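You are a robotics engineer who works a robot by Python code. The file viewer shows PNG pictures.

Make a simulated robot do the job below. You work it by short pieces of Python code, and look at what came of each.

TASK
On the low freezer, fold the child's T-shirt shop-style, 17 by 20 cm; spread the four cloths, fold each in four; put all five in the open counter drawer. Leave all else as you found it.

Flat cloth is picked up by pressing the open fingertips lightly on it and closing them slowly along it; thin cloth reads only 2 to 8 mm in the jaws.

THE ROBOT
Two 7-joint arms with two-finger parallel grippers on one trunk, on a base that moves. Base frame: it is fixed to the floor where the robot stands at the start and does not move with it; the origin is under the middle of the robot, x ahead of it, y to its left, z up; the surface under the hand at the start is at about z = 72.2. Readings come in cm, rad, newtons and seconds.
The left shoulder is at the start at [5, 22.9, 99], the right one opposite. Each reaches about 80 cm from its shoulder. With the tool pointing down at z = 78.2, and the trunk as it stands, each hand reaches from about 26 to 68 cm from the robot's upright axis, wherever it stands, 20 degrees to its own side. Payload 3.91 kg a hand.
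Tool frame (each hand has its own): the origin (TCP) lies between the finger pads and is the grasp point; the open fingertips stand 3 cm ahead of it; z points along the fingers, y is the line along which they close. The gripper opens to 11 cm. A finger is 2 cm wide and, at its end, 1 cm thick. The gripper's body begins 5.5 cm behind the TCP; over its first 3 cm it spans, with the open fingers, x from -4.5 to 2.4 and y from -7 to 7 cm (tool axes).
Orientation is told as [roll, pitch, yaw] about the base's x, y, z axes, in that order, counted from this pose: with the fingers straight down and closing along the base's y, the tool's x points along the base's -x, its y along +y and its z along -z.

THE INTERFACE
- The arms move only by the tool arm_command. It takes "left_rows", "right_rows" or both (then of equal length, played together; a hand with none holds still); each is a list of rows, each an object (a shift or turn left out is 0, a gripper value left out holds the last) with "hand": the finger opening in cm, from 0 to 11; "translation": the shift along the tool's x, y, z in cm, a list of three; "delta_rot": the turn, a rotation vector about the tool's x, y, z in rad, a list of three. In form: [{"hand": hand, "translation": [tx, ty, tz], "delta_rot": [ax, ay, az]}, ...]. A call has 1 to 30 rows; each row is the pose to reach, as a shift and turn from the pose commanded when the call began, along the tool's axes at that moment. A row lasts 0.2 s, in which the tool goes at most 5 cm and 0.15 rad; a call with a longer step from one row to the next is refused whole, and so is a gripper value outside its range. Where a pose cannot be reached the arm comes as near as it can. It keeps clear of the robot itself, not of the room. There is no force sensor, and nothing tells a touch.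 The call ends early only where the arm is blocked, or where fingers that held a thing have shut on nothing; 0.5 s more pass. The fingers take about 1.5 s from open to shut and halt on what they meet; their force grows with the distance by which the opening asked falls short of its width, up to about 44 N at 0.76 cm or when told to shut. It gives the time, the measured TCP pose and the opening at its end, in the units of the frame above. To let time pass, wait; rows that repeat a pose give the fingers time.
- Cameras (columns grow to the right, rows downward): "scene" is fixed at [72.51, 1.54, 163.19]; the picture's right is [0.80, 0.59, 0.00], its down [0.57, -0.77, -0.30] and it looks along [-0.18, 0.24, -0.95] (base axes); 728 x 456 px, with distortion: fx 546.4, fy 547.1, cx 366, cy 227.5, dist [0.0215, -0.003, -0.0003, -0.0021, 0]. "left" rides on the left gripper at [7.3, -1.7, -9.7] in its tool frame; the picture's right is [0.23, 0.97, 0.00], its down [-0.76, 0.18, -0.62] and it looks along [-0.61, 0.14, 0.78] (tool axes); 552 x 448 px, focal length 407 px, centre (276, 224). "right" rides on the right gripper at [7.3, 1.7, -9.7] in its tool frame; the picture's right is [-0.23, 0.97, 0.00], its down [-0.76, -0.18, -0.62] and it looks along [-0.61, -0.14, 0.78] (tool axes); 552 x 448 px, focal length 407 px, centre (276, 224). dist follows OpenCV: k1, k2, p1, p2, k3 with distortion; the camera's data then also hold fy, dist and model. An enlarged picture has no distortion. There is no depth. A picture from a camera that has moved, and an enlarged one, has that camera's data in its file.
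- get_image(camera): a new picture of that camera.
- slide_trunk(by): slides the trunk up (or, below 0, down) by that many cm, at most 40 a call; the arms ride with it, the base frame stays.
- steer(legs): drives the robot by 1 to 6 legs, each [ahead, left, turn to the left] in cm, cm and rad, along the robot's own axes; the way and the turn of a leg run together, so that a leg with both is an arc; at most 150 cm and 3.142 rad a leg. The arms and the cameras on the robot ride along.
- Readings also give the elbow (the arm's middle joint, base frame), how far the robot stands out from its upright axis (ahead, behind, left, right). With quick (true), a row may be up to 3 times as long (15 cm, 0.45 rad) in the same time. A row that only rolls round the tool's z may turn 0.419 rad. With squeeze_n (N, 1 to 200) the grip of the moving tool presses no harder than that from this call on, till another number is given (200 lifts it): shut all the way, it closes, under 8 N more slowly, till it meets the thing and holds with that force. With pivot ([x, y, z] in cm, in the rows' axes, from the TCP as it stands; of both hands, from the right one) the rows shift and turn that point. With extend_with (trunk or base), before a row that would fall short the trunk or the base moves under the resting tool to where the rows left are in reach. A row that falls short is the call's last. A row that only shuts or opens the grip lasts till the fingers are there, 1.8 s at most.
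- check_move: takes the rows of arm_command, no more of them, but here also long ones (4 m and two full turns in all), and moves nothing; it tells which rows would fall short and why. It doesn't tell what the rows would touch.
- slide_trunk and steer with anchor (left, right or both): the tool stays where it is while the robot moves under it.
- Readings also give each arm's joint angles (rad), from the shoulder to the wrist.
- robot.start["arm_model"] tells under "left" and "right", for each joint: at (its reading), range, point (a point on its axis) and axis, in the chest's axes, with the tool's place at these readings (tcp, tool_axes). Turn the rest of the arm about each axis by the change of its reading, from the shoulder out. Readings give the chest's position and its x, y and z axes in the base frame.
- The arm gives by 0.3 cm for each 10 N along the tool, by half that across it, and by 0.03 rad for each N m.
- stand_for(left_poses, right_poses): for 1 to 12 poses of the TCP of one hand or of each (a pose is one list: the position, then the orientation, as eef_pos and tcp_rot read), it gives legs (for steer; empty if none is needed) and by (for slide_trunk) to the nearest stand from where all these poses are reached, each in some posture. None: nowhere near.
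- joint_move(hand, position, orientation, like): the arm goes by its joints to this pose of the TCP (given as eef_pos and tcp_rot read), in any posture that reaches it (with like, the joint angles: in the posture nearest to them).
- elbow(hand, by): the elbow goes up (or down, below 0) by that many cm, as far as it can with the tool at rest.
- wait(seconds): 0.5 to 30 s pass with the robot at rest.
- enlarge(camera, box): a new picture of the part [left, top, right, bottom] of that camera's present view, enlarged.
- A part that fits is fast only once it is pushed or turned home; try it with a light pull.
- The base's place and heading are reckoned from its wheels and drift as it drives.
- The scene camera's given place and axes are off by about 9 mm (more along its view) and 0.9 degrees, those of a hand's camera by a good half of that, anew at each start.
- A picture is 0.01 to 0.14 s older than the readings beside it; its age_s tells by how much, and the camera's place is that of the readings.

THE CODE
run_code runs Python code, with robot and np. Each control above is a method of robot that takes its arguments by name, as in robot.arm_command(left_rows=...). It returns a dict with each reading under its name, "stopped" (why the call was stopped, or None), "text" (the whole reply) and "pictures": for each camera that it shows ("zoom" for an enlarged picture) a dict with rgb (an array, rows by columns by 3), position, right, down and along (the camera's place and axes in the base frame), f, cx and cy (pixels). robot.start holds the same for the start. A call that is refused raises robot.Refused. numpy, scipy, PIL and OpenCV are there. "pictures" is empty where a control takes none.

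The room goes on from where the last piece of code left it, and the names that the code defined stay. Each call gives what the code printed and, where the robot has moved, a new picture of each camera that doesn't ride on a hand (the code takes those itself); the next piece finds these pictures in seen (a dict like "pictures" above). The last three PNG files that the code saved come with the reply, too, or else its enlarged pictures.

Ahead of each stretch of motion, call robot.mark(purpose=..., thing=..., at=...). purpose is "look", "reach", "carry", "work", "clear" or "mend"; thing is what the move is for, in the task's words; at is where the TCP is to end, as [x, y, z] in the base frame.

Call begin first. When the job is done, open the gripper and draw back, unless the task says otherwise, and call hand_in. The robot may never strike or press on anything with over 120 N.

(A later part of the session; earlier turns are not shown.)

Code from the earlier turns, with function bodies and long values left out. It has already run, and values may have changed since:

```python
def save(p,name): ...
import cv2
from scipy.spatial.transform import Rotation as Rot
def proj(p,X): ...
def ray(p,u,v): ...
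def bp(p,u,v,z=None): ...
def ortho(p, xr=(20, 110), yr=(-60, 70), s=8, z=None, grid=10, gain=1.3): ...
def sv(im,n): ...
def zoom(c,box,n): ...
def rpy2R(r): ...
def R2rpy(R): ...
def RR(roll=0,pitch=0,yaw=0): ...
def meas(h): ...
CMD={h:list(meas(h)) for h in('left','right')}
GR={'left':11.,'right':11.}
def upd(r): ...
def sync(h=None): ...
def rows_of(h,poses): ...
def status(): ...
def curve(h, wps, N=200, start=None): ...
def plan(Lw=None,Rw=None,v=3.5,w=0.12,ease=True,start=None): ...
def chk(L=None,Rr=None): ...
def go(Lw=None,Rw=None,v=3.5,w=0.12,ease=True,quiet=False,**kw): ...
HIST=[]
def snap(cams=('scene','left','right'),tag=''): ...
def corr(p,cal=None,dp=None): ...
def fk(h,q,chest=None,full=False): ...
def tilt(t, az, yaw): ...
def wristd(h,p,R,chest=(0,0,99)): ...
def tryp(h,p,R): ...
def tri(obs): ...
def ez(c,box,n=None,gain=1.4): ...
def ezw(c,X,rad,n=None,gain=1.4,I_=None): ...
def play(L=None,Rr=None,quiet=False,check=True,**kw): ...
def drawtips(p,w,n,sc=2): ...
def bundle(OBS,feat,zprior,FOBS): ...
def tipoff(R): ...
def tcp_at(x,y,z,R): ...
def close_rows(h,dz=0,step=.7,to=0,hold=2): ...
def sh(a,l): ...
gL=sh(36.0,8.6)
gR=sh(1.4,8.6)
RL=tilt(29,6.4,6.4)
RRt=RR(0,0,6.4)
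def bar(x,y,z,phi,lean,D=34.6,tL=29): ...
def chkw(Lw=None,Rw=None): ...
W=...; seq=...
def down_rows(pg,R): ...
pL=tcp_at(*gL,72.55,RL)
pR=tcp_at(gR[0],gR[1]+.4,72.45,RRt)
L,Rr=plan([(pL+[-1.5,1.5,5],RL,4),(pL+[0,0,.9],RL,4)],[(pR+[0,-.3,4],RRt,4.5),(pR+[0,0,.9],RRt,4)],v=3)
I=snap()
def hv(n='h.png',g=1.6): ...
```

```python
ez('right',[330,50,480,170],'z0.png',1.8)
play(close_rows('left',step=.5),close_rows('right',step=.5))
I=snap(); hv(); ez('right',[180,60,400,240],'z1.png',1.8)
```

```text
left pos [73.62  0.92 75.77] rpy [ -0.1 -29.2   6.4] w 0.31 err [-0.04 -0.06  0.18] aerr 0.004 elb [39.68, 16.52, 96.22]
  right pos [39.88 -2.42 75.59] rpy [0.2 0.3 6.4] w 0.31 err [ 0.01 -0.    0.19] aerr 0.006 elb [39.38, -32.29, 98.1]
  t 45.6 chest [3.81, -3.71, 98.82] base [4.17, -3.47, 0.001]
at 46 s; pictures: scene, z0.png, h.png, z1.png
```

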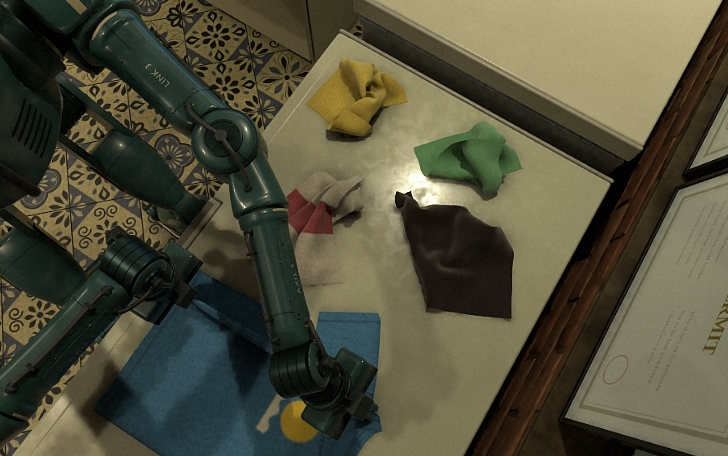

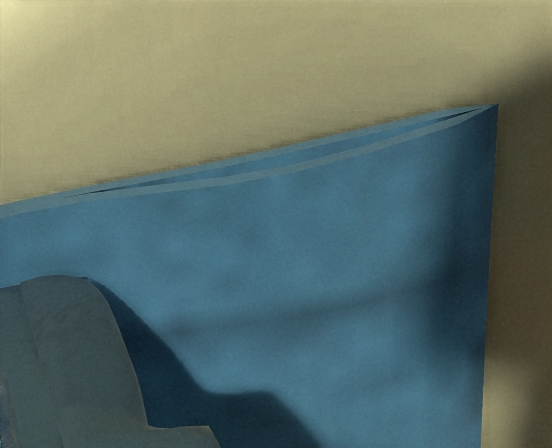

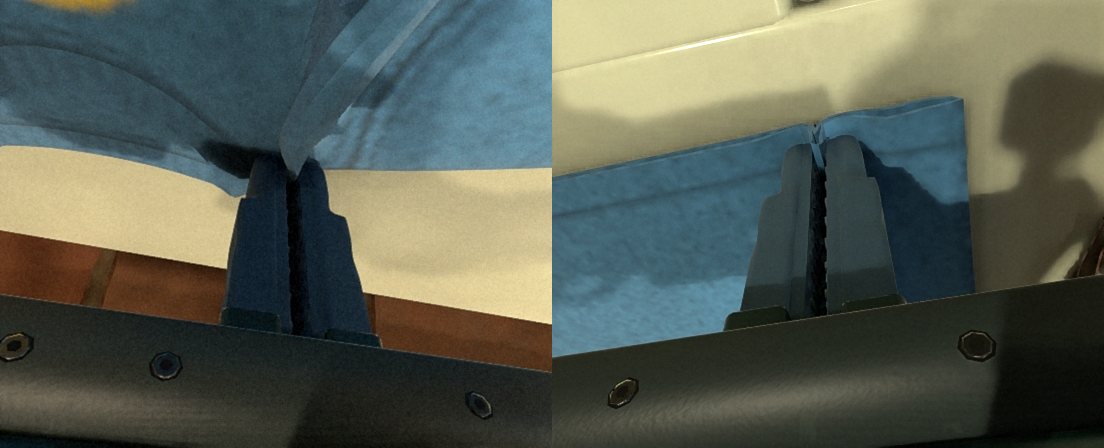

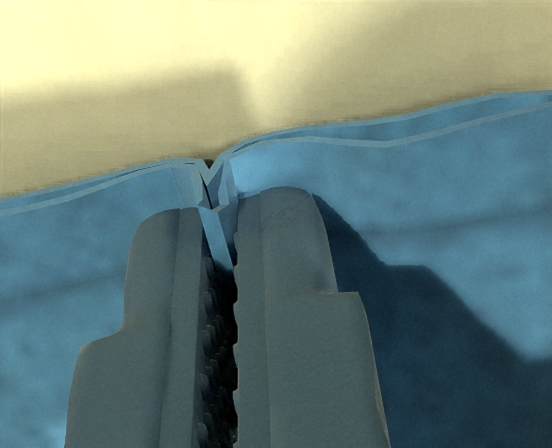

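```python
robot.mark(purpose='work',thing="child's T-shirt",at=[66,2,76])
def gobar(seq,v=3,w=.12,**k):
    W=[bar(*s,**k) for s in seq]; return go([x[0] for x in W],[x[1] for x in W],v=v,w=w)
print(bar(57.06,-.7,72.5,5.8,0),CMD)
gobar([(56.2,-2.5,82,7,0)],v=2.5)
I=snap(); hv(); ez('right',[130,0,450,260],'z1.png',1.8)
```

```text
((array([73.67520459,  0.98771094, 75.54069728]), array([[-8.70142274e-01, -1.01056297e-01,  4.82327739e-01],
       [-8.83858290e-02,  9.94880709e-01,  4.89930651e-02],
       [-4.84809620e-01, -7.65381101e-18, -8.74619707e-01]])), (array([39.84856374, -2.44827394, 75.45      ]), array([[-0.99488071, -0.1010563 ,  0.        ],
       [-0.1010563 ,  0.99488071,  0.        ],
       [ 0.        ,  0.        , -1.        ]]))) {'left': [array([73.65704675,  0.9846334 , 75.59069728]), array([[-8.69169006e-01, -1.11468932e-01,  4.81788248e-01],
       [-9.74929248e-02,  9.93767919e-01,  5.40412107e-02],
       [-4.84809620e-01,  3.70907248e-18, -8.74619707e-01]])], 'right': [array([39.86960451, -2.4173889 , 75.4       ]), array([[-0.99376792, -0.11146893,  0.        ],
       [-0.11146893,  0.99376792,  0.        ],
       [ 0.        ,  0.        , -1.        ]])]}
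  left pos [72.71 -0.48 85.01] rpy [ -0.1 -29.    7. ] w 0.31 err [-0.07 -0.02 -0.03] aerr 0.002 elb [39.79, 16.78, 101.19]
  right pos [39.02 -4.63 84.96] rpy [0.3 0.2 7. ] w 0.31 err [-0.01 -0.02  0.01] aerr 0.006 elb [38.59, -34.71, 102.9]
  t 47.1 chest [3.83, -3.68, 99.25] base [4.17, -3.47, 0.001]
at 47 s; pictures: scene, h.png, z1.png
```

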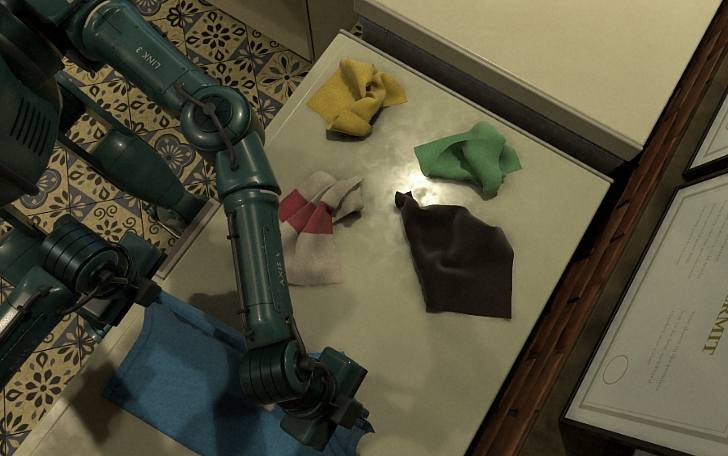

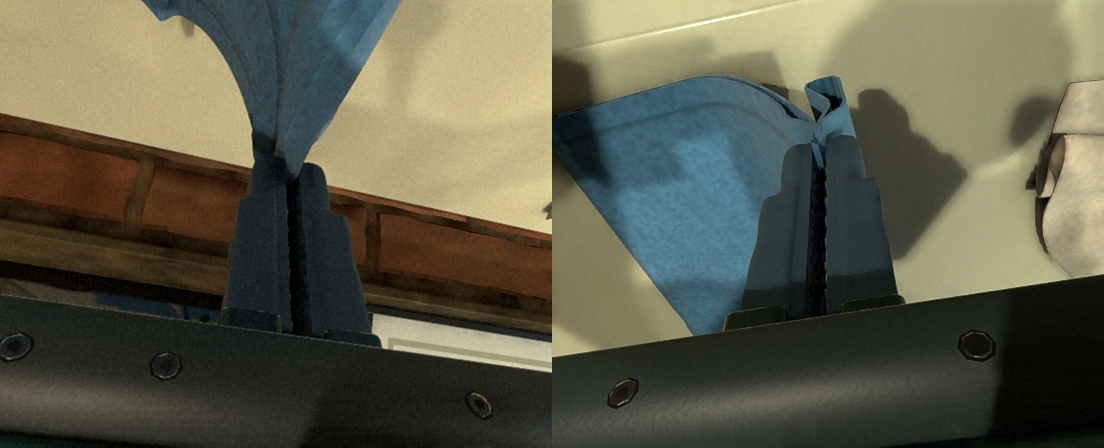

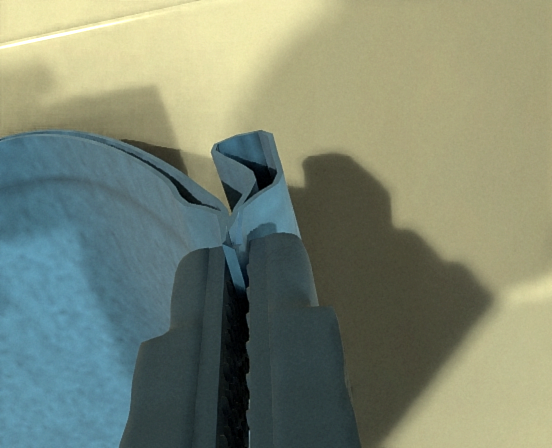

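```python
gobar([(53,-8,95,20,3),(47,-13,104.5,50,8),(39.5,-16,105,86,10),(35.5,-16,104.5,94,10)],v=3,w=.1)
r=robot.wait(seconds=.5); upd(r)
I=snap(); hv(); ez('scene',[0,120,330,456],'z1.png',1.6)
```

```text
left pos [ 33.85   0.67 107.58] rpy [-11.  -28.6  99.2] w 0.31 err [0.04 0.05 0.09] aerr 0.007 elb [22.28, 19.7, 127.0]
  right pos [ 36.29 -33.23 107.5 ] rpy [-9.8  0.1 93.8] w 0.31 err [0.09 0.06 0.09] aerr 0.005 elb [17.79, -54.01, 110.6]
  t 52.0 chest [3.85, -3.67, 98.98] base [4.17, -3.47, 0.001]
at 53 s; pictures: scene, h.png, z1.png
```

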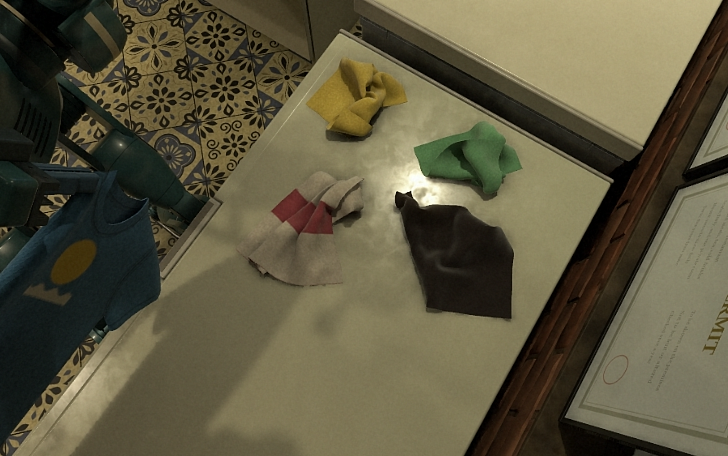

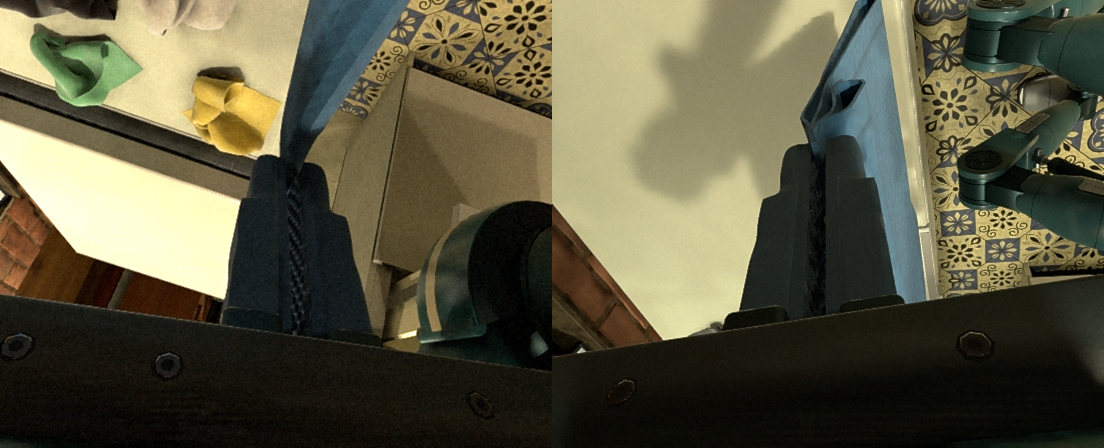

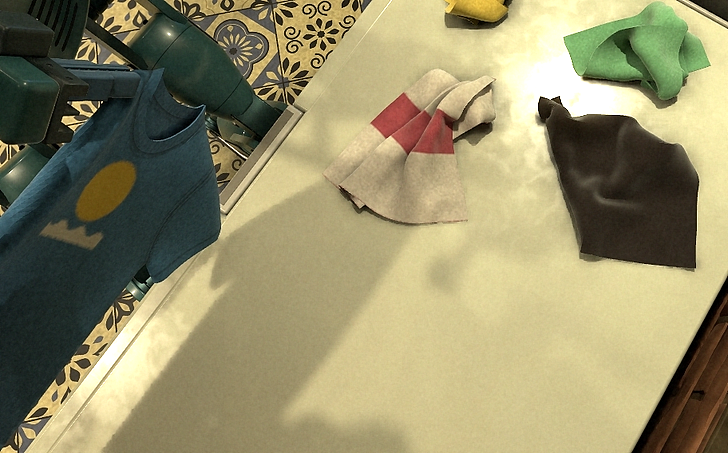

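```python
sc=corr(I['scene'])
print([np.round(bp(sc,159.5,294,z),1) for z in (72.2,74,76)])
gobar([(38.5,-16,101.5,94,10),(50,-15.7,89,94,12),(60.5,-15.3,77.5,94,14),(64.5,-15,74,94,15),(67.5,-14.8,73.2,94,15)],v=2.6,w=.1)
I=snap(); hv(); sv(ortho(corr(I['scene']),(25,85),(-45,25),s=12,z=72.4,grid=5),'o_s.png')
```

```text
[array([36.5, -5.3, 72.2]), array([37.2, -5.2, 74. ]), array([38., -5., 76.])]
  left pos [65.39  1.79 76.17] rpy [-16.8 -27.9 102.1] w 0.31 err [-0.16 -0.02  0.03] aerr 0.003 elb [38.61, 10.29, 98.7]
  right pos [ 67.91 -32.06  76.05] rpy [-14.6   0.1  93.8] w 0.31 err [-0.04  0.05  0.  ] aerr 0.008 elb [35.51, -42.38, 100.51]
  t 57.7 chest [3.82, -3.65, 98.99] base [4.16, -3.47, 0.001]
at 58 s; pictures: scene, h.png, o_s.png
```

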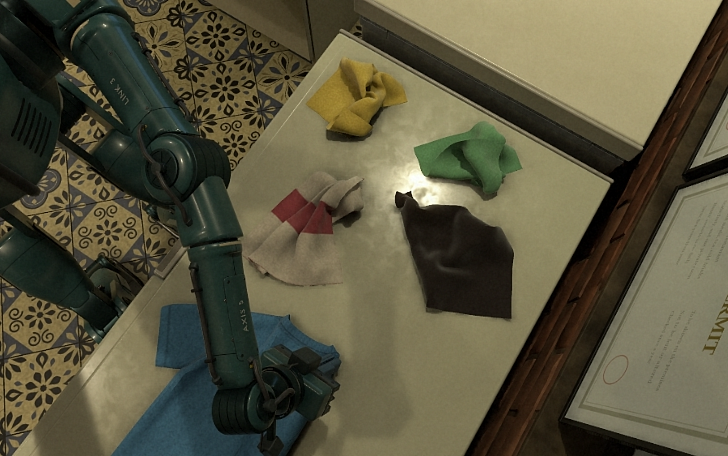

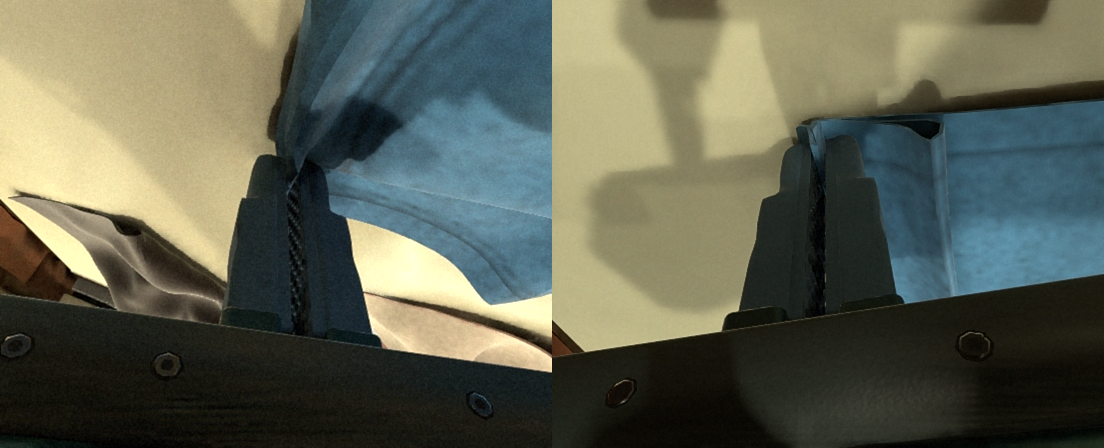

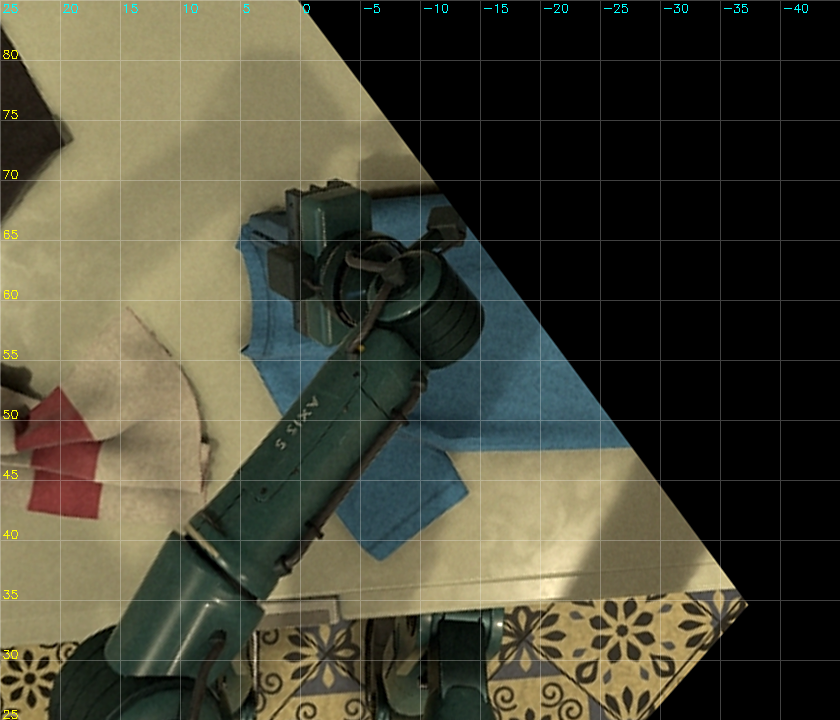

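```python
robot.mark(purpose='clear',thing="child's T-shirt",at=[45,-5,92])
def rel(h,d,w):
    p,R=CMD[h]; return (p+np.array(d,float),R,w)
L=[rel('left',[.4,0,.2],1.3),rel('left',[.8,0,.4],2.2),rel('left',[1.2,0,.6],3),rel('left',[1.3,0,1.5],3),rel('left',[1.2,0,3.5],3)]
Rr=[rel('right',[.4,0,.2],1.3),rel('right',[.8,0,.4],2.2),rel('right',[1.2,0,.6],3),rel('right',[1.3,0,1.5],3),rel('right',[1.2,0,3.5],3)]
L2,R2=plan([((60,0,86),RR(-8,-12,70),5),((41,0,95),RR(0,0,0),9)],[((63,-31,86),RR(-8,0,70),5),((46,-30,97),RR(0,0,0),9)],start={'left':L[-1],'right':Rr[-1]},w=.13)
play(L+L2,Rr+R2)
I=snap(); 
sv(ortho(corr(I['scene']),(30,80),(-45,15),s=14,z=72.5,grid=5),'o_s.png'); sv(ortho(corr(I['right']),(30,80),(-45,15),s=14,z=72.5,grid=5),'o_r.png'); sv(ortho(corr(I['left']),(30,80),(-45,15),s=14,z=72.5,grid=5),'o_l.png')
```

```text
left pos [4.093e+01 5.000e-02 9.503e+01] rpy [-0.1  0.   0. ] w 8.89 err [-0.07  0.05  0.03] aerr 0.002 elb [35.49, 29.5, 111.09]
  right pos [ 46.09 -30.05  96.99] rpy [-0.1  0.4  0.1] w 8.87 err [ 0.09 -0.05 -0.01] aerr 0.008 elb [24.42, -50.29, 111.61]
  t 62.5 chest [3.86, -3.67, 98.94] base [4.17, -3.47, 0.001]
at 62 s; pictures: scene, o_s.png, o_r.png, o_l.png
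```

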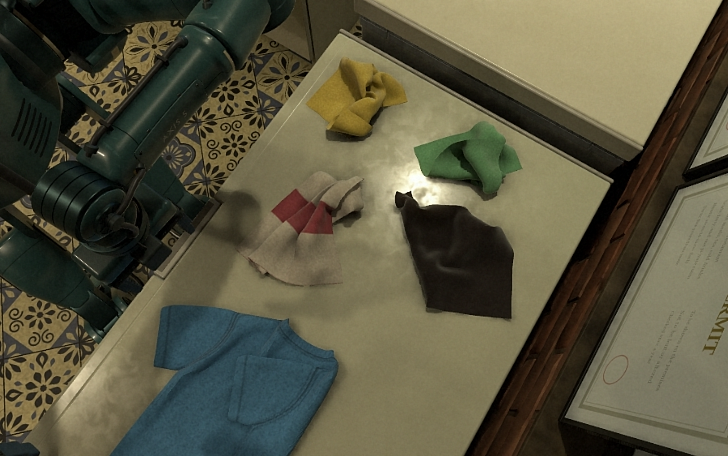

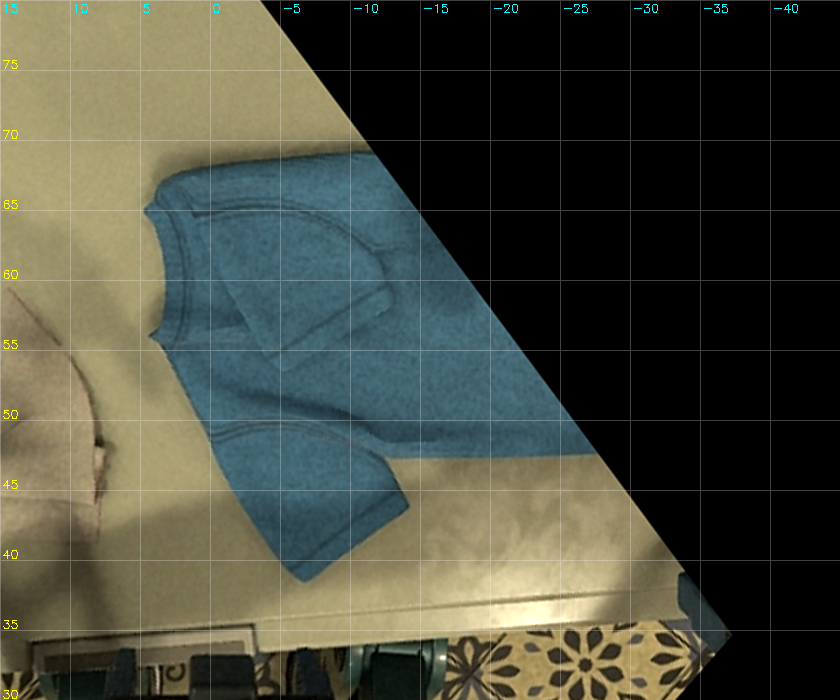

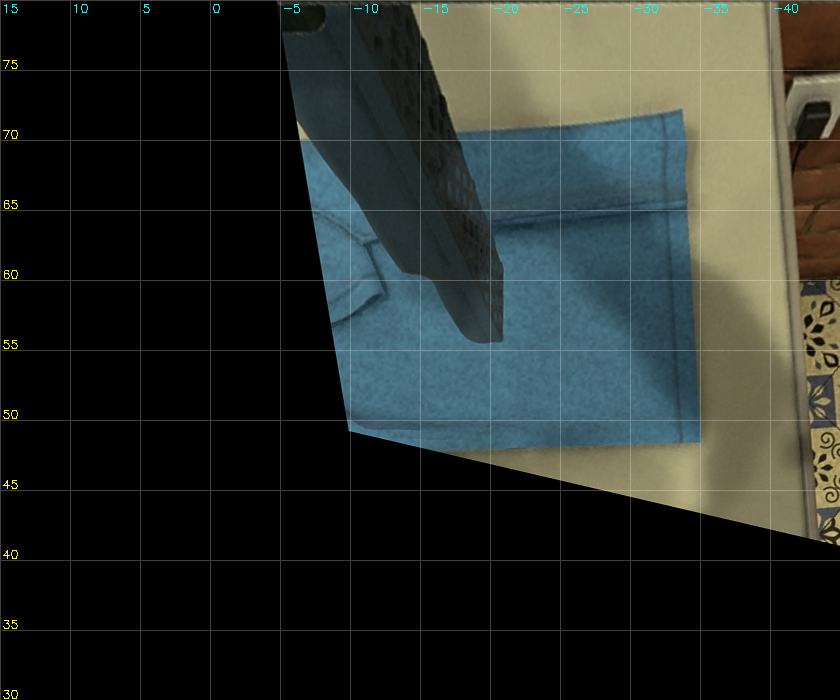

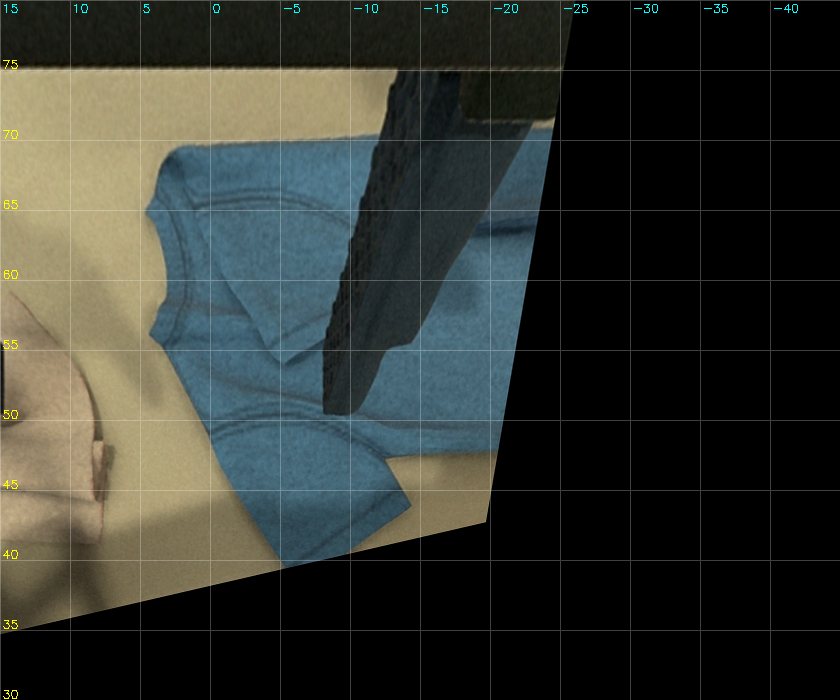

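```python
np.set_printoptions(suppress=True,linewidth=160)
robot.mark(purpose='reach',thing="child's T-shirt",at=[40.8,-7.2,75.5])
RL=RR(0,0,-85.5); RRt=RR(0,0,94.5)
pL=tcp_at(40.9,-7.2,72.45,RL); pR=tcp_at(50.5,-33.4,72.45,RRt)
print(chkw([(pL,RL),((61,-5.6,77.5),RL)],[(pR,RRt),((58,-33,77),tilt(30,184.5,94.5))]))
L,Rr=plan([(pL+[0,.5,5],RL,3.4),(pL+[0,0,.9],RL,3.4)],[(pR+[0,0,5],RRt,3.4),(pR+[0,0,.9],RRt,3.4)],v=3,w=.13)
play(L+down_rows(pL,RL),Rr+down_rows(pR,RRt))
I=snap(); hv()
```

```text
every row is in reach
  left pos [40.81 -7.19 75.65] rpy [  0.1   0.  -85.5] w 3.44 err [-0.09  0.01  0.25] aerr 0.002 elb [39.69, 22.61, 98.71]
  right pos [ 50.52 -33.39  75.62] rpy [-0.   0.1 94.6] w 3.38 err [0.02 0.01 0.22] aerr 0.003 elb [27.59, -51.21, 102.21]
  t 66.4 chest [3.77, -3.68, 99.07] base [4.16, -3.47, 0.001]
at 66 s; pictures: scene, h.png
```

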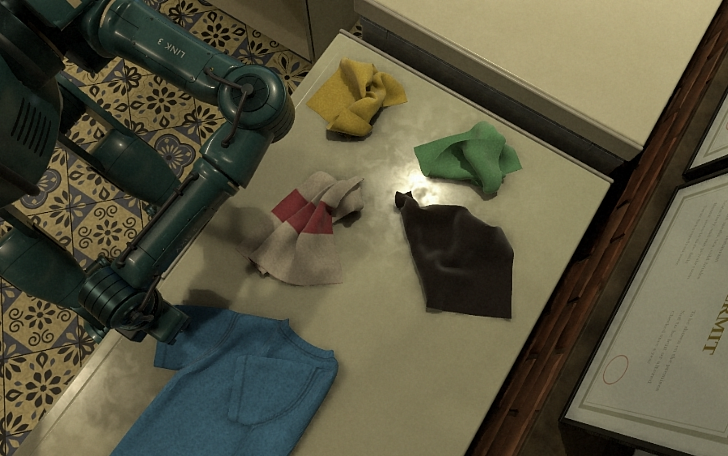

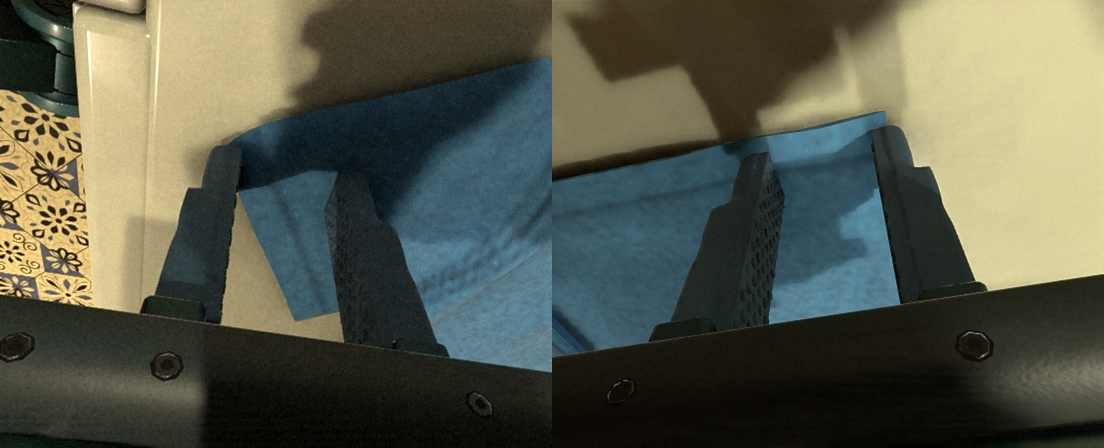

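```python
def close_rows(h,dz=0,step=.5,to=0,hold=2,shift=(0,0,0),n=None):
    p,R=CMD[h]; w=GR[h]; n=n or int(np.ceil((w-to)/step)); sft=np.array(shift,float)
    return [(p+[0,0,dz]+sft*(i+1)/n,R,max(to,w-(w-to)*(i+1)/n)) for i in range(n)]+[(p+[0,0,dz]+sft,R,to)]*hold
fd=np.array([np.cos(np.radians(4.5)),np.sin(np.radians(4.5)),0])
play(close_rows('left',dz=.05,shift=1.3*fd),close_rows('right',dz=.05,shift=1.3*fd))
I=snap(('left','right')); hv('h0.png')
robot.mark(purpose='work',thing="child's T-shirt",at=[61,-5.6,77.5])
def tipw(x,y,z,R,g=None): return (np.array([x,y,z])-2.95*R[:,2],R,g)
go([tipw(44.3,-7,76.2,RL),tipw(48,-6.7,79.8,RL)],[tipw(52.1,-33.3,74.2,tilt(5,184.5,94.5)),tipw(53,-33.2,75.6,tilt(12,184.5,94.5))],v=2)
I=snap(); hv(); sv(ortho(corr(I['scene']),(30,80),(-45,15),s=14,z=72.5,grid=5),'o_s.png')
```

```text
left pos [42.05 -7.1  75.65] rpy [ -0.1  -0.4 -85.7] w 0.2 err [-0.15 -0.    0.2 ] aerr 0.008 elb [39.71, 22.7, 98.6]
  right pos [ 51.8  -33.31  75.65] rpy [-0.  -0.2 94.7] w 0.36 err [ 0.   -0.01  0.2 ] aerr 0.005 elb [28.4, -50.6, 102.1]
  t 68.2 chest [3.77, -3.68, 99.05] base [4.17, -3.47, 0.001]
  left pos [47.91 -6.67 82.86] rpy [ -0.1  -0.2 -85.7] w 0.2 err [-0.09  0.03  0.11] aerr 0.005 elb [39.6, 22.29, 102.21]
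  right pos [ 53.58 -33.18  78.43] rpy [11.9 -0.1 94.7] w 0.36 err [-0.03 -0.03 -0.06] aerr 0.004 elb [31.81, -47.1, 103.31]
  t 69.9 chest [3.82, -3.7, 99.1] base [4.17, -3.47, 0.001]
at 70 s; pictures: scene, h0.png, h.png, o_s.png
```

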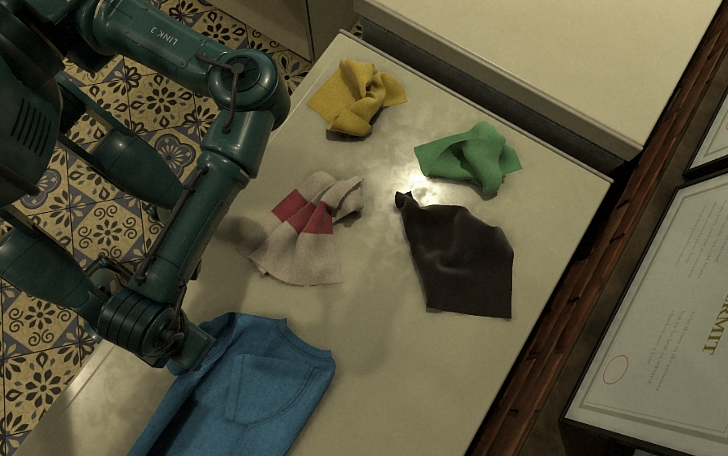

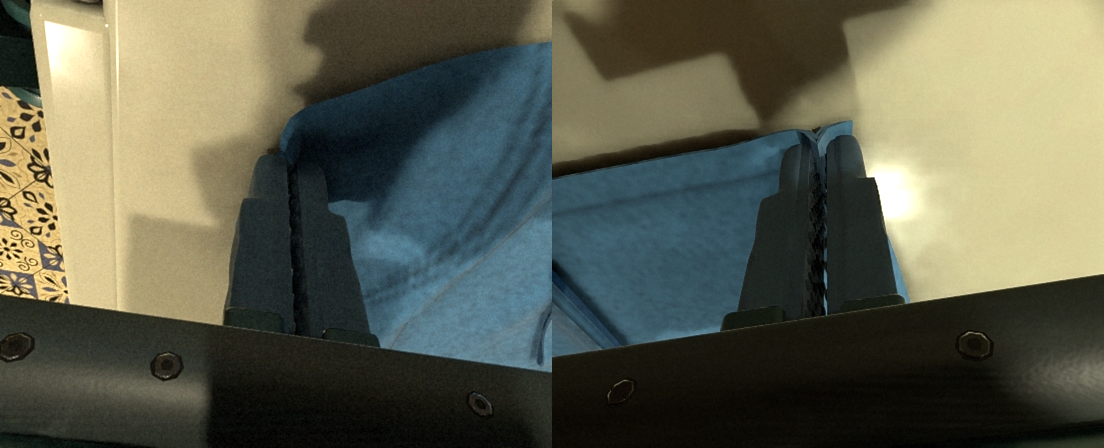

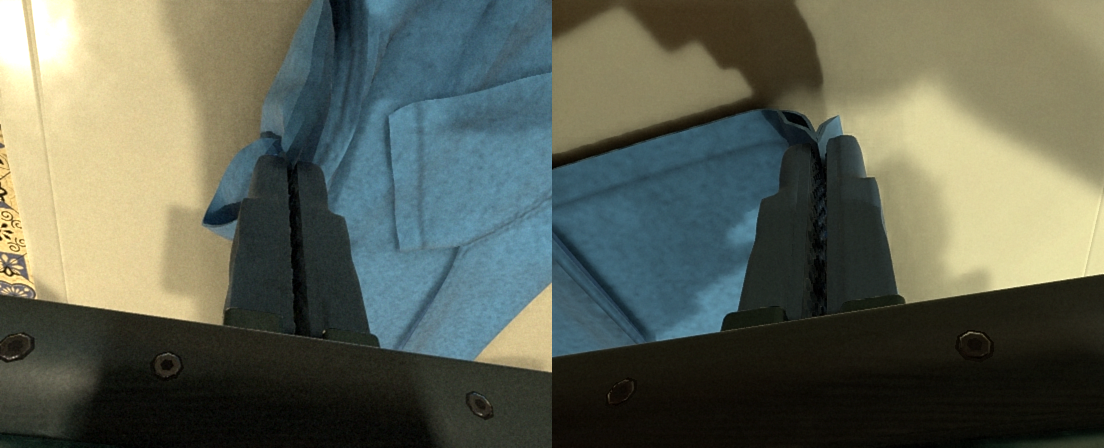

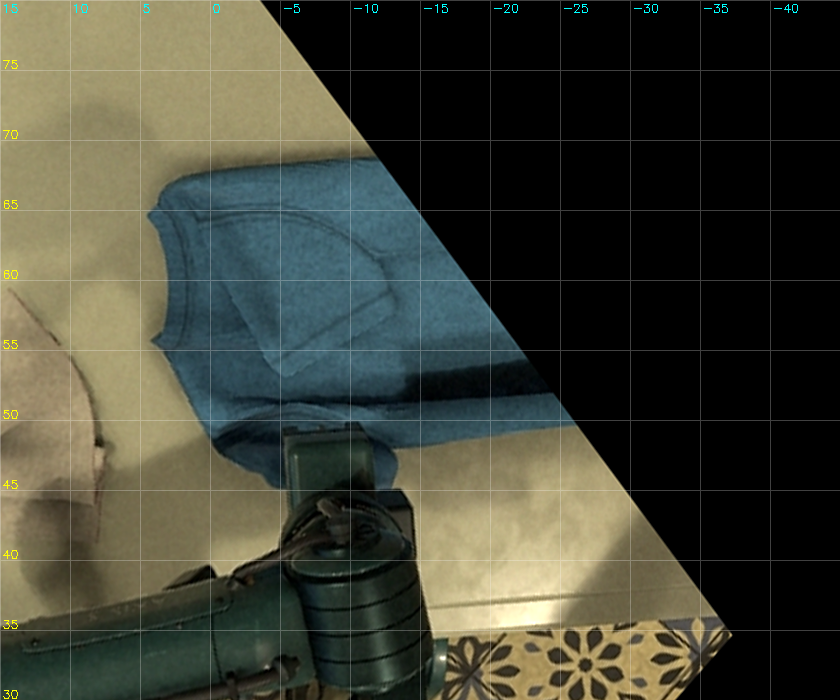

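```python
def lean2(back,side,yaw):
    # back: fingers lean toward the robot (deg); side: fingers lean toward +y (deg)
    return Rot.from_rotvec(np.radians(back)*np.array([-fd[1],fd[0],0])).as_matrix()@Rot.from_rotvec(np.radians(side)*fd).as_matrix()@RR(0,0,yaw)
Lw=[tipw(52.5,-6.4,81,lean2(8,-4,-85.5)),tipw(57.5,-6,78.3,lean2(12,-12,-85.5)),tipw(60.5,-5.8,75.2,lean2(10,-16,-85.5))]
Rw=[tipw(54.5,-33.1,76,lean2(25,0,94.5)),tipw(56,-33,75.6,lean2(35,0,94.5)),tipw(56.8,-33,74.8,lean2(40,0,94.5))]
print(chkw(Lw,Rw))
go(Lw,Rw,v=2,w=.1)
I=snap(); hv(); sv(ortho(corr(I['scene']),(30,80),(-45,15),s=14,z=72.5,grid=5),'o_s.png')
```

```text
right hand would fall short: row 3 (row 3: joint 6 at its end (1 is at the shoulder); short by 1.0 cm and 0.07 rad; no clear posture reaches the last pose from here; it does with the base 10.0 cm ahead and 0.0 to the left; it does with the tool turned by [0.035, -0.524, 0.0] rad about the base axes; with extend_with the robot looks for a place from which the rows are in reach)
Traceback (most recent call last):
  File "code33", line 8, in <module>
    go(Lw,Rw,v=2,w=.1)
    ~~^^^^^^^^^^^^^^^^
  File "code4", line 86, in go
    L,Rr=plan(Lw,Rw,v,w,ease); return play(L,Rr,quiet=quiet,**kw)
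                                      ~~~~^^^^^^^^^^^^^^^^^^^^^^^
  File "code14", line 8, in play
    if 'every row is in reach' not in t: raise RuntimeError(t)
                                         ^^^^^^^^^^^^^^^^^^^^^
RuntimeError: right hand would fall short: row 8, 9 (row 8: joint 3, 6 at its end (1 is at the shoulder); short by 0.8 cm and 0.035 rad; no clear posture reaches the last pose from here; it does with the base 10.0 cm ahead and 0.0 to the left; it does with the tool turned by [0.035, -0.524, 0.0] rad about the base axes; with extend_with the robot looks for a place from which the rows are in reach)
at 70 s; pictures: scene
```

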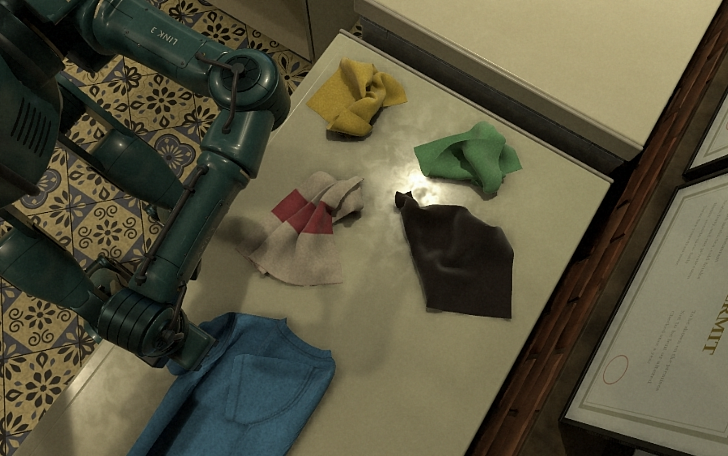

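```python
Rw=[tipw(54.5,-33.1,76,lean2(20,0,94.5)),tipw(56,-33,75.6,lean2(27,0,94.5)),tipw(56.8,-33,74.8,lean2(30,0,94.5))]
go(Lw,Rw,v=2,w=.1)
I=snap(); hv(); sv(ortho(corr(I['scene']),(30,80),(-45,15),s=14,z=72.5,grid=5),'o_s.png')
```

```text
left pos [60.84 -4.95 77.96] rpy [-10.3 -15.8 -82.6] w 0.2 err [-0.09  0.   -0.03] aerr 0.002 elb [39.79, 18.89, 96.3]
  right pos [ 58.23 -32.87  77.3 ] rpy [29.9  0.1 94.4] w 0.34 err [-0.04  0.01 -0.05] aerr 0.003 elb [38.4, -36.19, 99.09]
  t 72.2 chest [3.84, -3.69, 99.09] base [4.17, -3.47, 0.001]
at 73 s; pictures: scene, h.png, o_s.png
```

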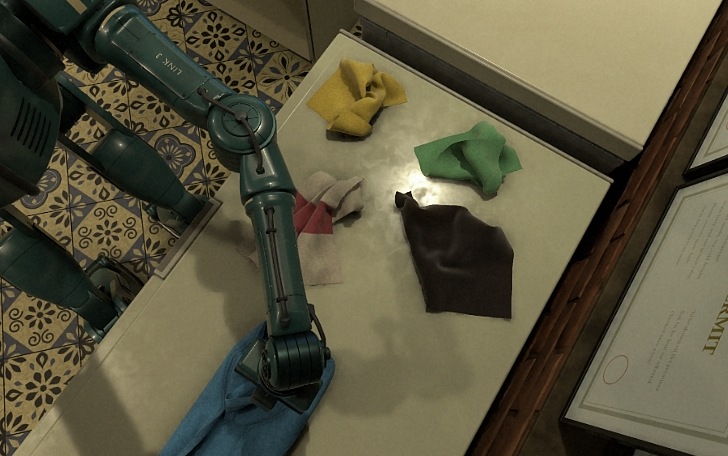

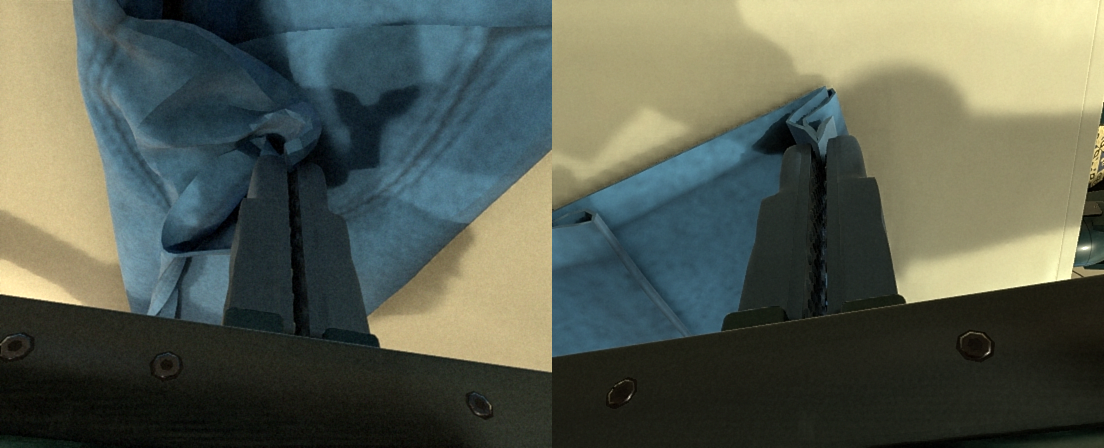

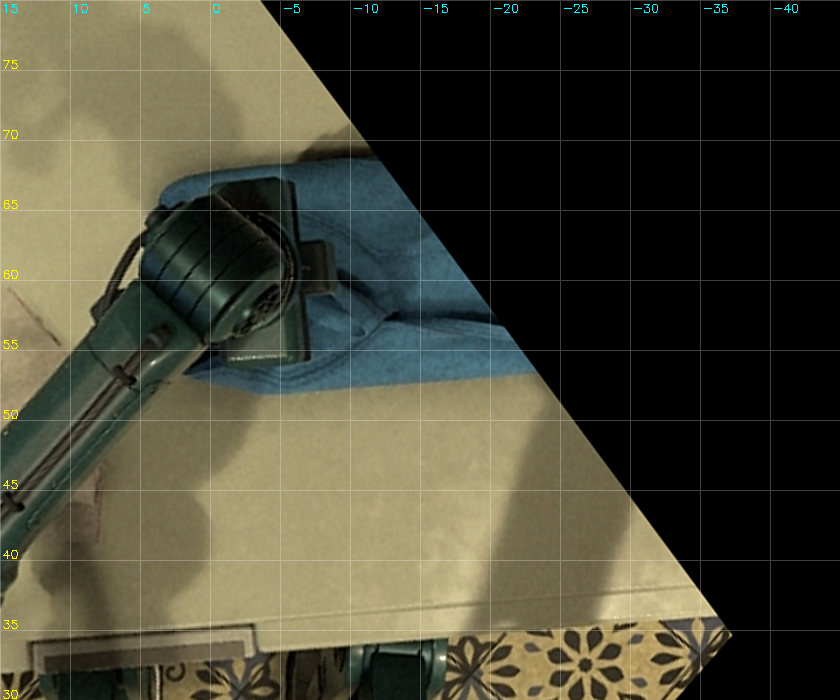

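```python
robot.mark(purpose='clear',thing="child's T-shirt",at=[58,8,88])
L=[rel('left',[.5,0,0],1.3),rel('left',[1.2,0,0],2.4),rel('left',[2.2,.1,0],3.2),rel('left',[3.3,.2,0],3.5),rel('left',[4,.3,.6],3.5),rel('left',[3.8,.6,3],3.5)]
Rr=[rel('right',[.4,0,0],1.3),rel('right',[1,0,-.1],2.2),rel('right',[1.8,0,-.2],2.8),rel('right',[2.6,0,-.2],2.8),rel('right',[3.2,0,.5],2.8),rel('right',[3,0,2.5],2.8)]
Rr=[(p,lean2(30-2*i,0,94.5),g) for i,(p,R,g) in enumerate(Rr)]
Rr=[(p+2.95*(CMD['right'][1][:,2]-R[:,2]),R,g) for p,R,g in Rr]
L2,R2=plan([((61,3,87),RR(0,0,-85.5),6),((56,16,93),RR(0,0,-85.5),9)],[((58,-31,86),lean2(5,0,80),5),((49,-20,96),RR(0,0,20),9)],start={'left':L[-1],'right':Rr[-1]},w=.13)
play(L+L2,Rr+R2)
I=snap(); hv()
sv(ortho(corr(I['scene']),(40,80),(-45,15),s=14,z=73,grid=5),'o_s.png'); sv(ortho(corr(I['right']),(40,80),(-45,15),s=14,z=73,grid=5),'o_r.png')
```

```text
Traceback (most recent call last):
  File "code35", line 8, in <module>
    play(L+L2,Rr+R2)
    ~~~~^^^^^^^^^^^^
  File "code14", line 8, in play
    if 'every row is in reach' not in t: raise RuntimeError(t)
                                         ^^^^^^^^^^^^^^^^^^^^^
RuntimeError: left hand would fall short: row 5 (row 5: the arm is stretched; short by 0.8 cm and 0.0 rad; another posture of the arm reaches the last pose; with extend_with the robot looks for a place from which the rows are in reach)
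at 73 s; pictures: scene
```

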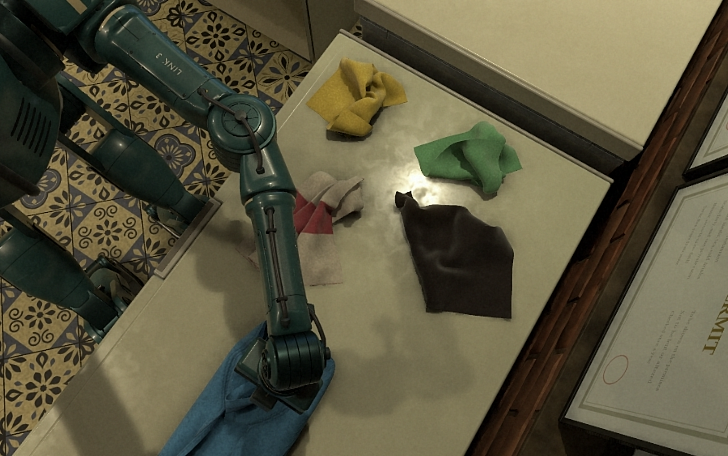

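```python
L=[(p,lean2(10-2*i,-16,-85.5),g) for i,(p,R,g) in enumerate(L)]
L=[(p+2.95*(CMD['left'][1][:,2]-R[:,2]),R,g) for p,R,g in L]
L2,R2=plan([((61,3,87),RR(0,0,-85.5),6),((56,16,93),RR(0,0,-85.5),9)],[((58,-31,86),lean2(5,0,80),5),((49,-20,96),RR(0,0,20),9)],start={'left':L[-1],'right':Rr[-1]},w=.13)
play(L+L2,Rr+R2)
I=snap(); hv()
sv(ortho(corr(I['scene']),(40,80),(-45,15),s=14,z=73,grid=5),'o_s.png'); sv(ortho(corr(I['right']),(40,80),(-45,15),s=14,z=73,grid=5),'o_r.png')
```

```text
left pos [55.97 16.02 92.98] rpy [ -0.2  -0.1 -85.7] w 8.89 err [-0.03  0.02 -0.02] aerr 0.006 elb [34.21, 35.78, 105.89]
  right pos [ 49.1  -19.99  95.97] rpy [ 0.   0.3 19.8] w 9.07 err [ 0.1   0.01 -0.03] aerr 0.006 elb [30.02, -43.09, 114.59]
  t 80.8 chest [3.85, -3.69, 98.89] base [4.17, -3.47, 0.001]
at 81 s; pictures: scene, h.png, o_s.png, o_r.png
```

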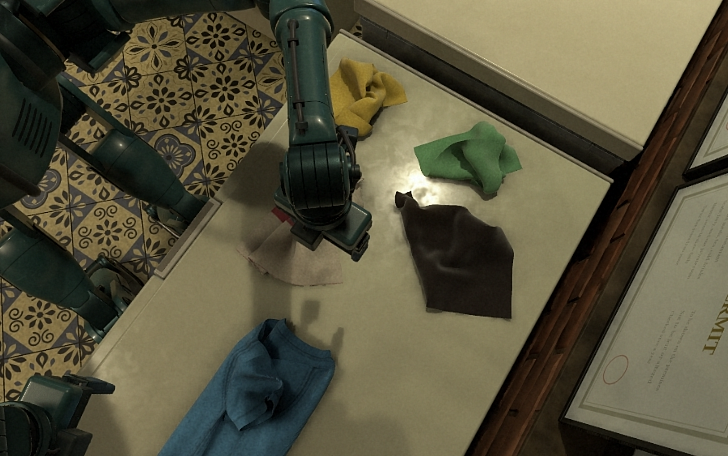

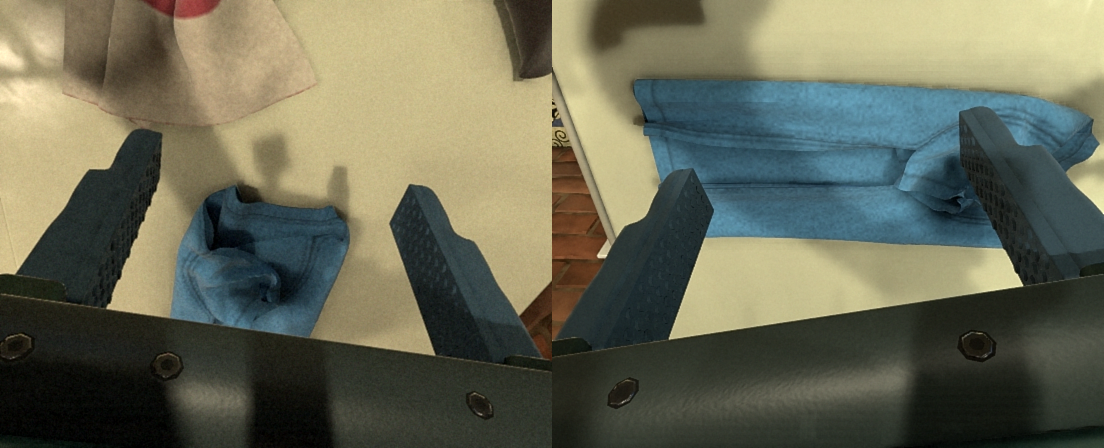

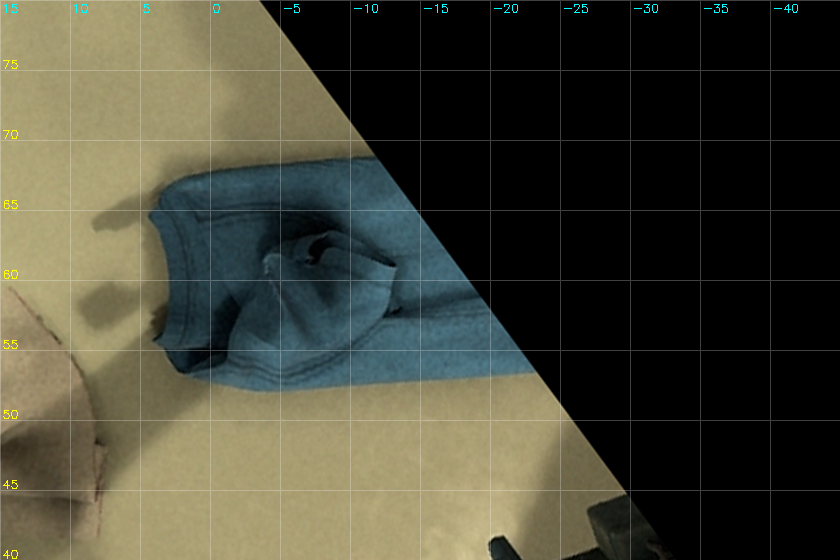

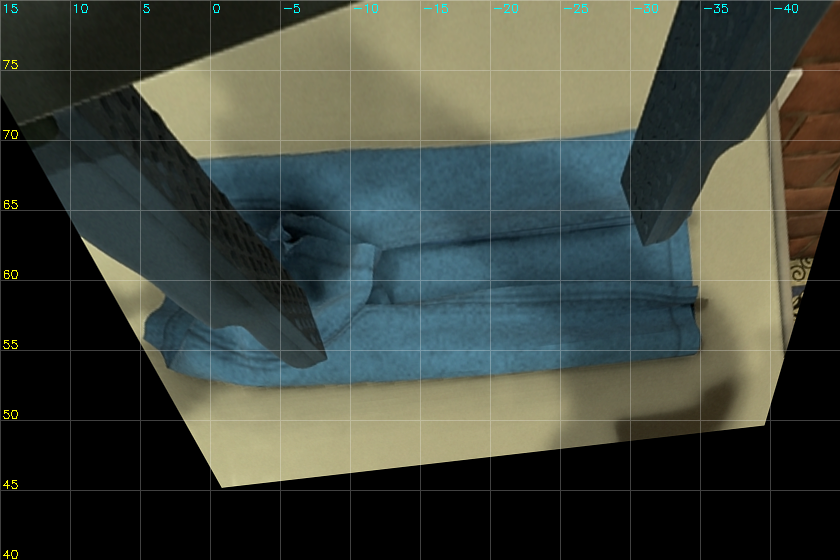

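```python
zs=ezw('scene',[60,-5,74],9,'z1.png',1.8); zl=ezw('left',[60,-4,74],9,'z2.png',1.8); zr=ezw('right',[60,-8,74],7,'z3.png',1.8)
```

```text
at 81 s; pictures: z1.png, z2.png, z3.png
```

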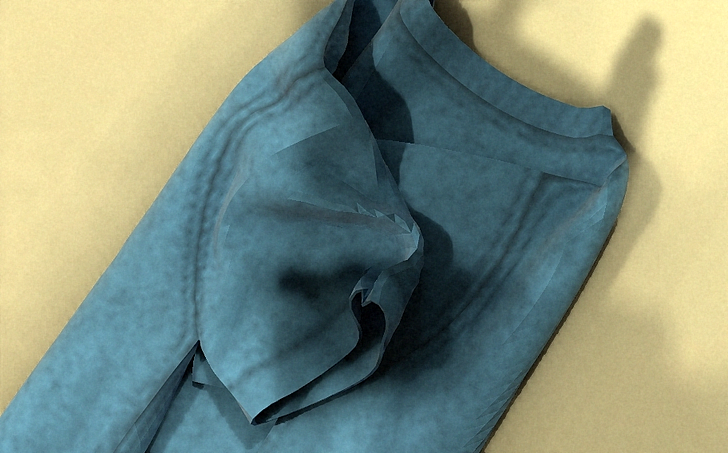

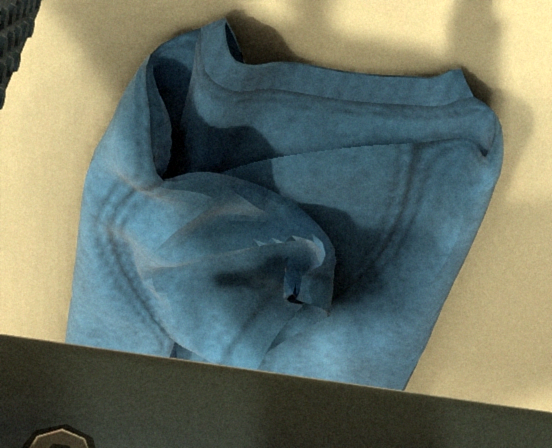

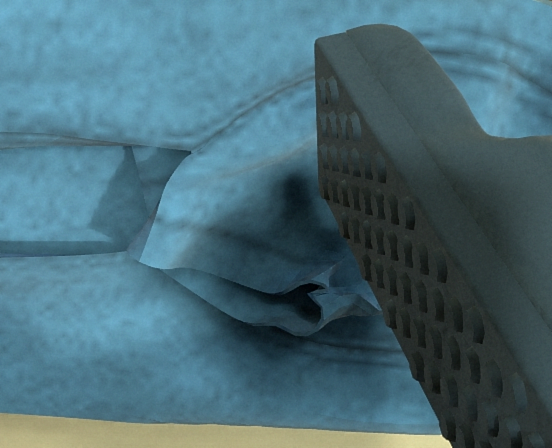

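```python
a,b,c=corr(zs),corr(zl),corr(zr)
for n,o in dict(tip=[(a,365,298),(b,294,298)],tip2=[(a,365,298),(c,318,290)],bend=[(a,420,238),(b,327,245)],low=[(a,252,424),(c,140,262)],arm=[(a,198,340),(c,190,152)],sh=[(a,325,68),(b,160,182)],colR=[(a,610,108),(b,462,69)],cornerR=[(a,606,185),(b,487,158)]).items():
    X,e=tri(o); print(n,np.round(X,2),e)
```

```text
tip [61.69 -6.98 74.87] [0.11, 0.11]
tip2 [61.68 -6.71 75.12] [0.25, 0.25]
bend [62.04 -3.95 74.56] [0.02, 0.02]
low [ 61.2  -12.64  75.33] [0.36, 0.36]
arm [ 57.54 -11.79  74.83] [0.23, 0.23]
sh [54.99 -1.19 75.98] [0.13, 0.13]
colR [64.69  4.5  72.56] [0.0, 0.0]
cornerR [66.55  2.   74.23] [0.01, 0.01]
at 81 s; pictures: none, as the robot has not moved
```

```python
k=[i for i,p in enumerate(HIST) if p['cam']=='left' and p['tcp'][0][2]>107 and p['tcp'][0][0]<36][0]
pD=corr(HIST[k]); sv(cv2.resize(np.clip(pD['rgb']*1.8,0,255).astype(np.uint8),None,fx=2,fy=2,interpolation=cv2.INTER_CUBIC),'d.png')
print(pD['position'],pD['along'],pD['right'])
zd=ez('scene',[200,0,400,110],'z1.png',2.0)
```

```text
[ 35.93474334 -10.73822872 112.57461385] [-0.13413423  0.90040012 -0.4138691 ] [-0.92687823 -0.26174586 -0.2690462 ]
at 81 s; pictures: d.png, z1.png
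```

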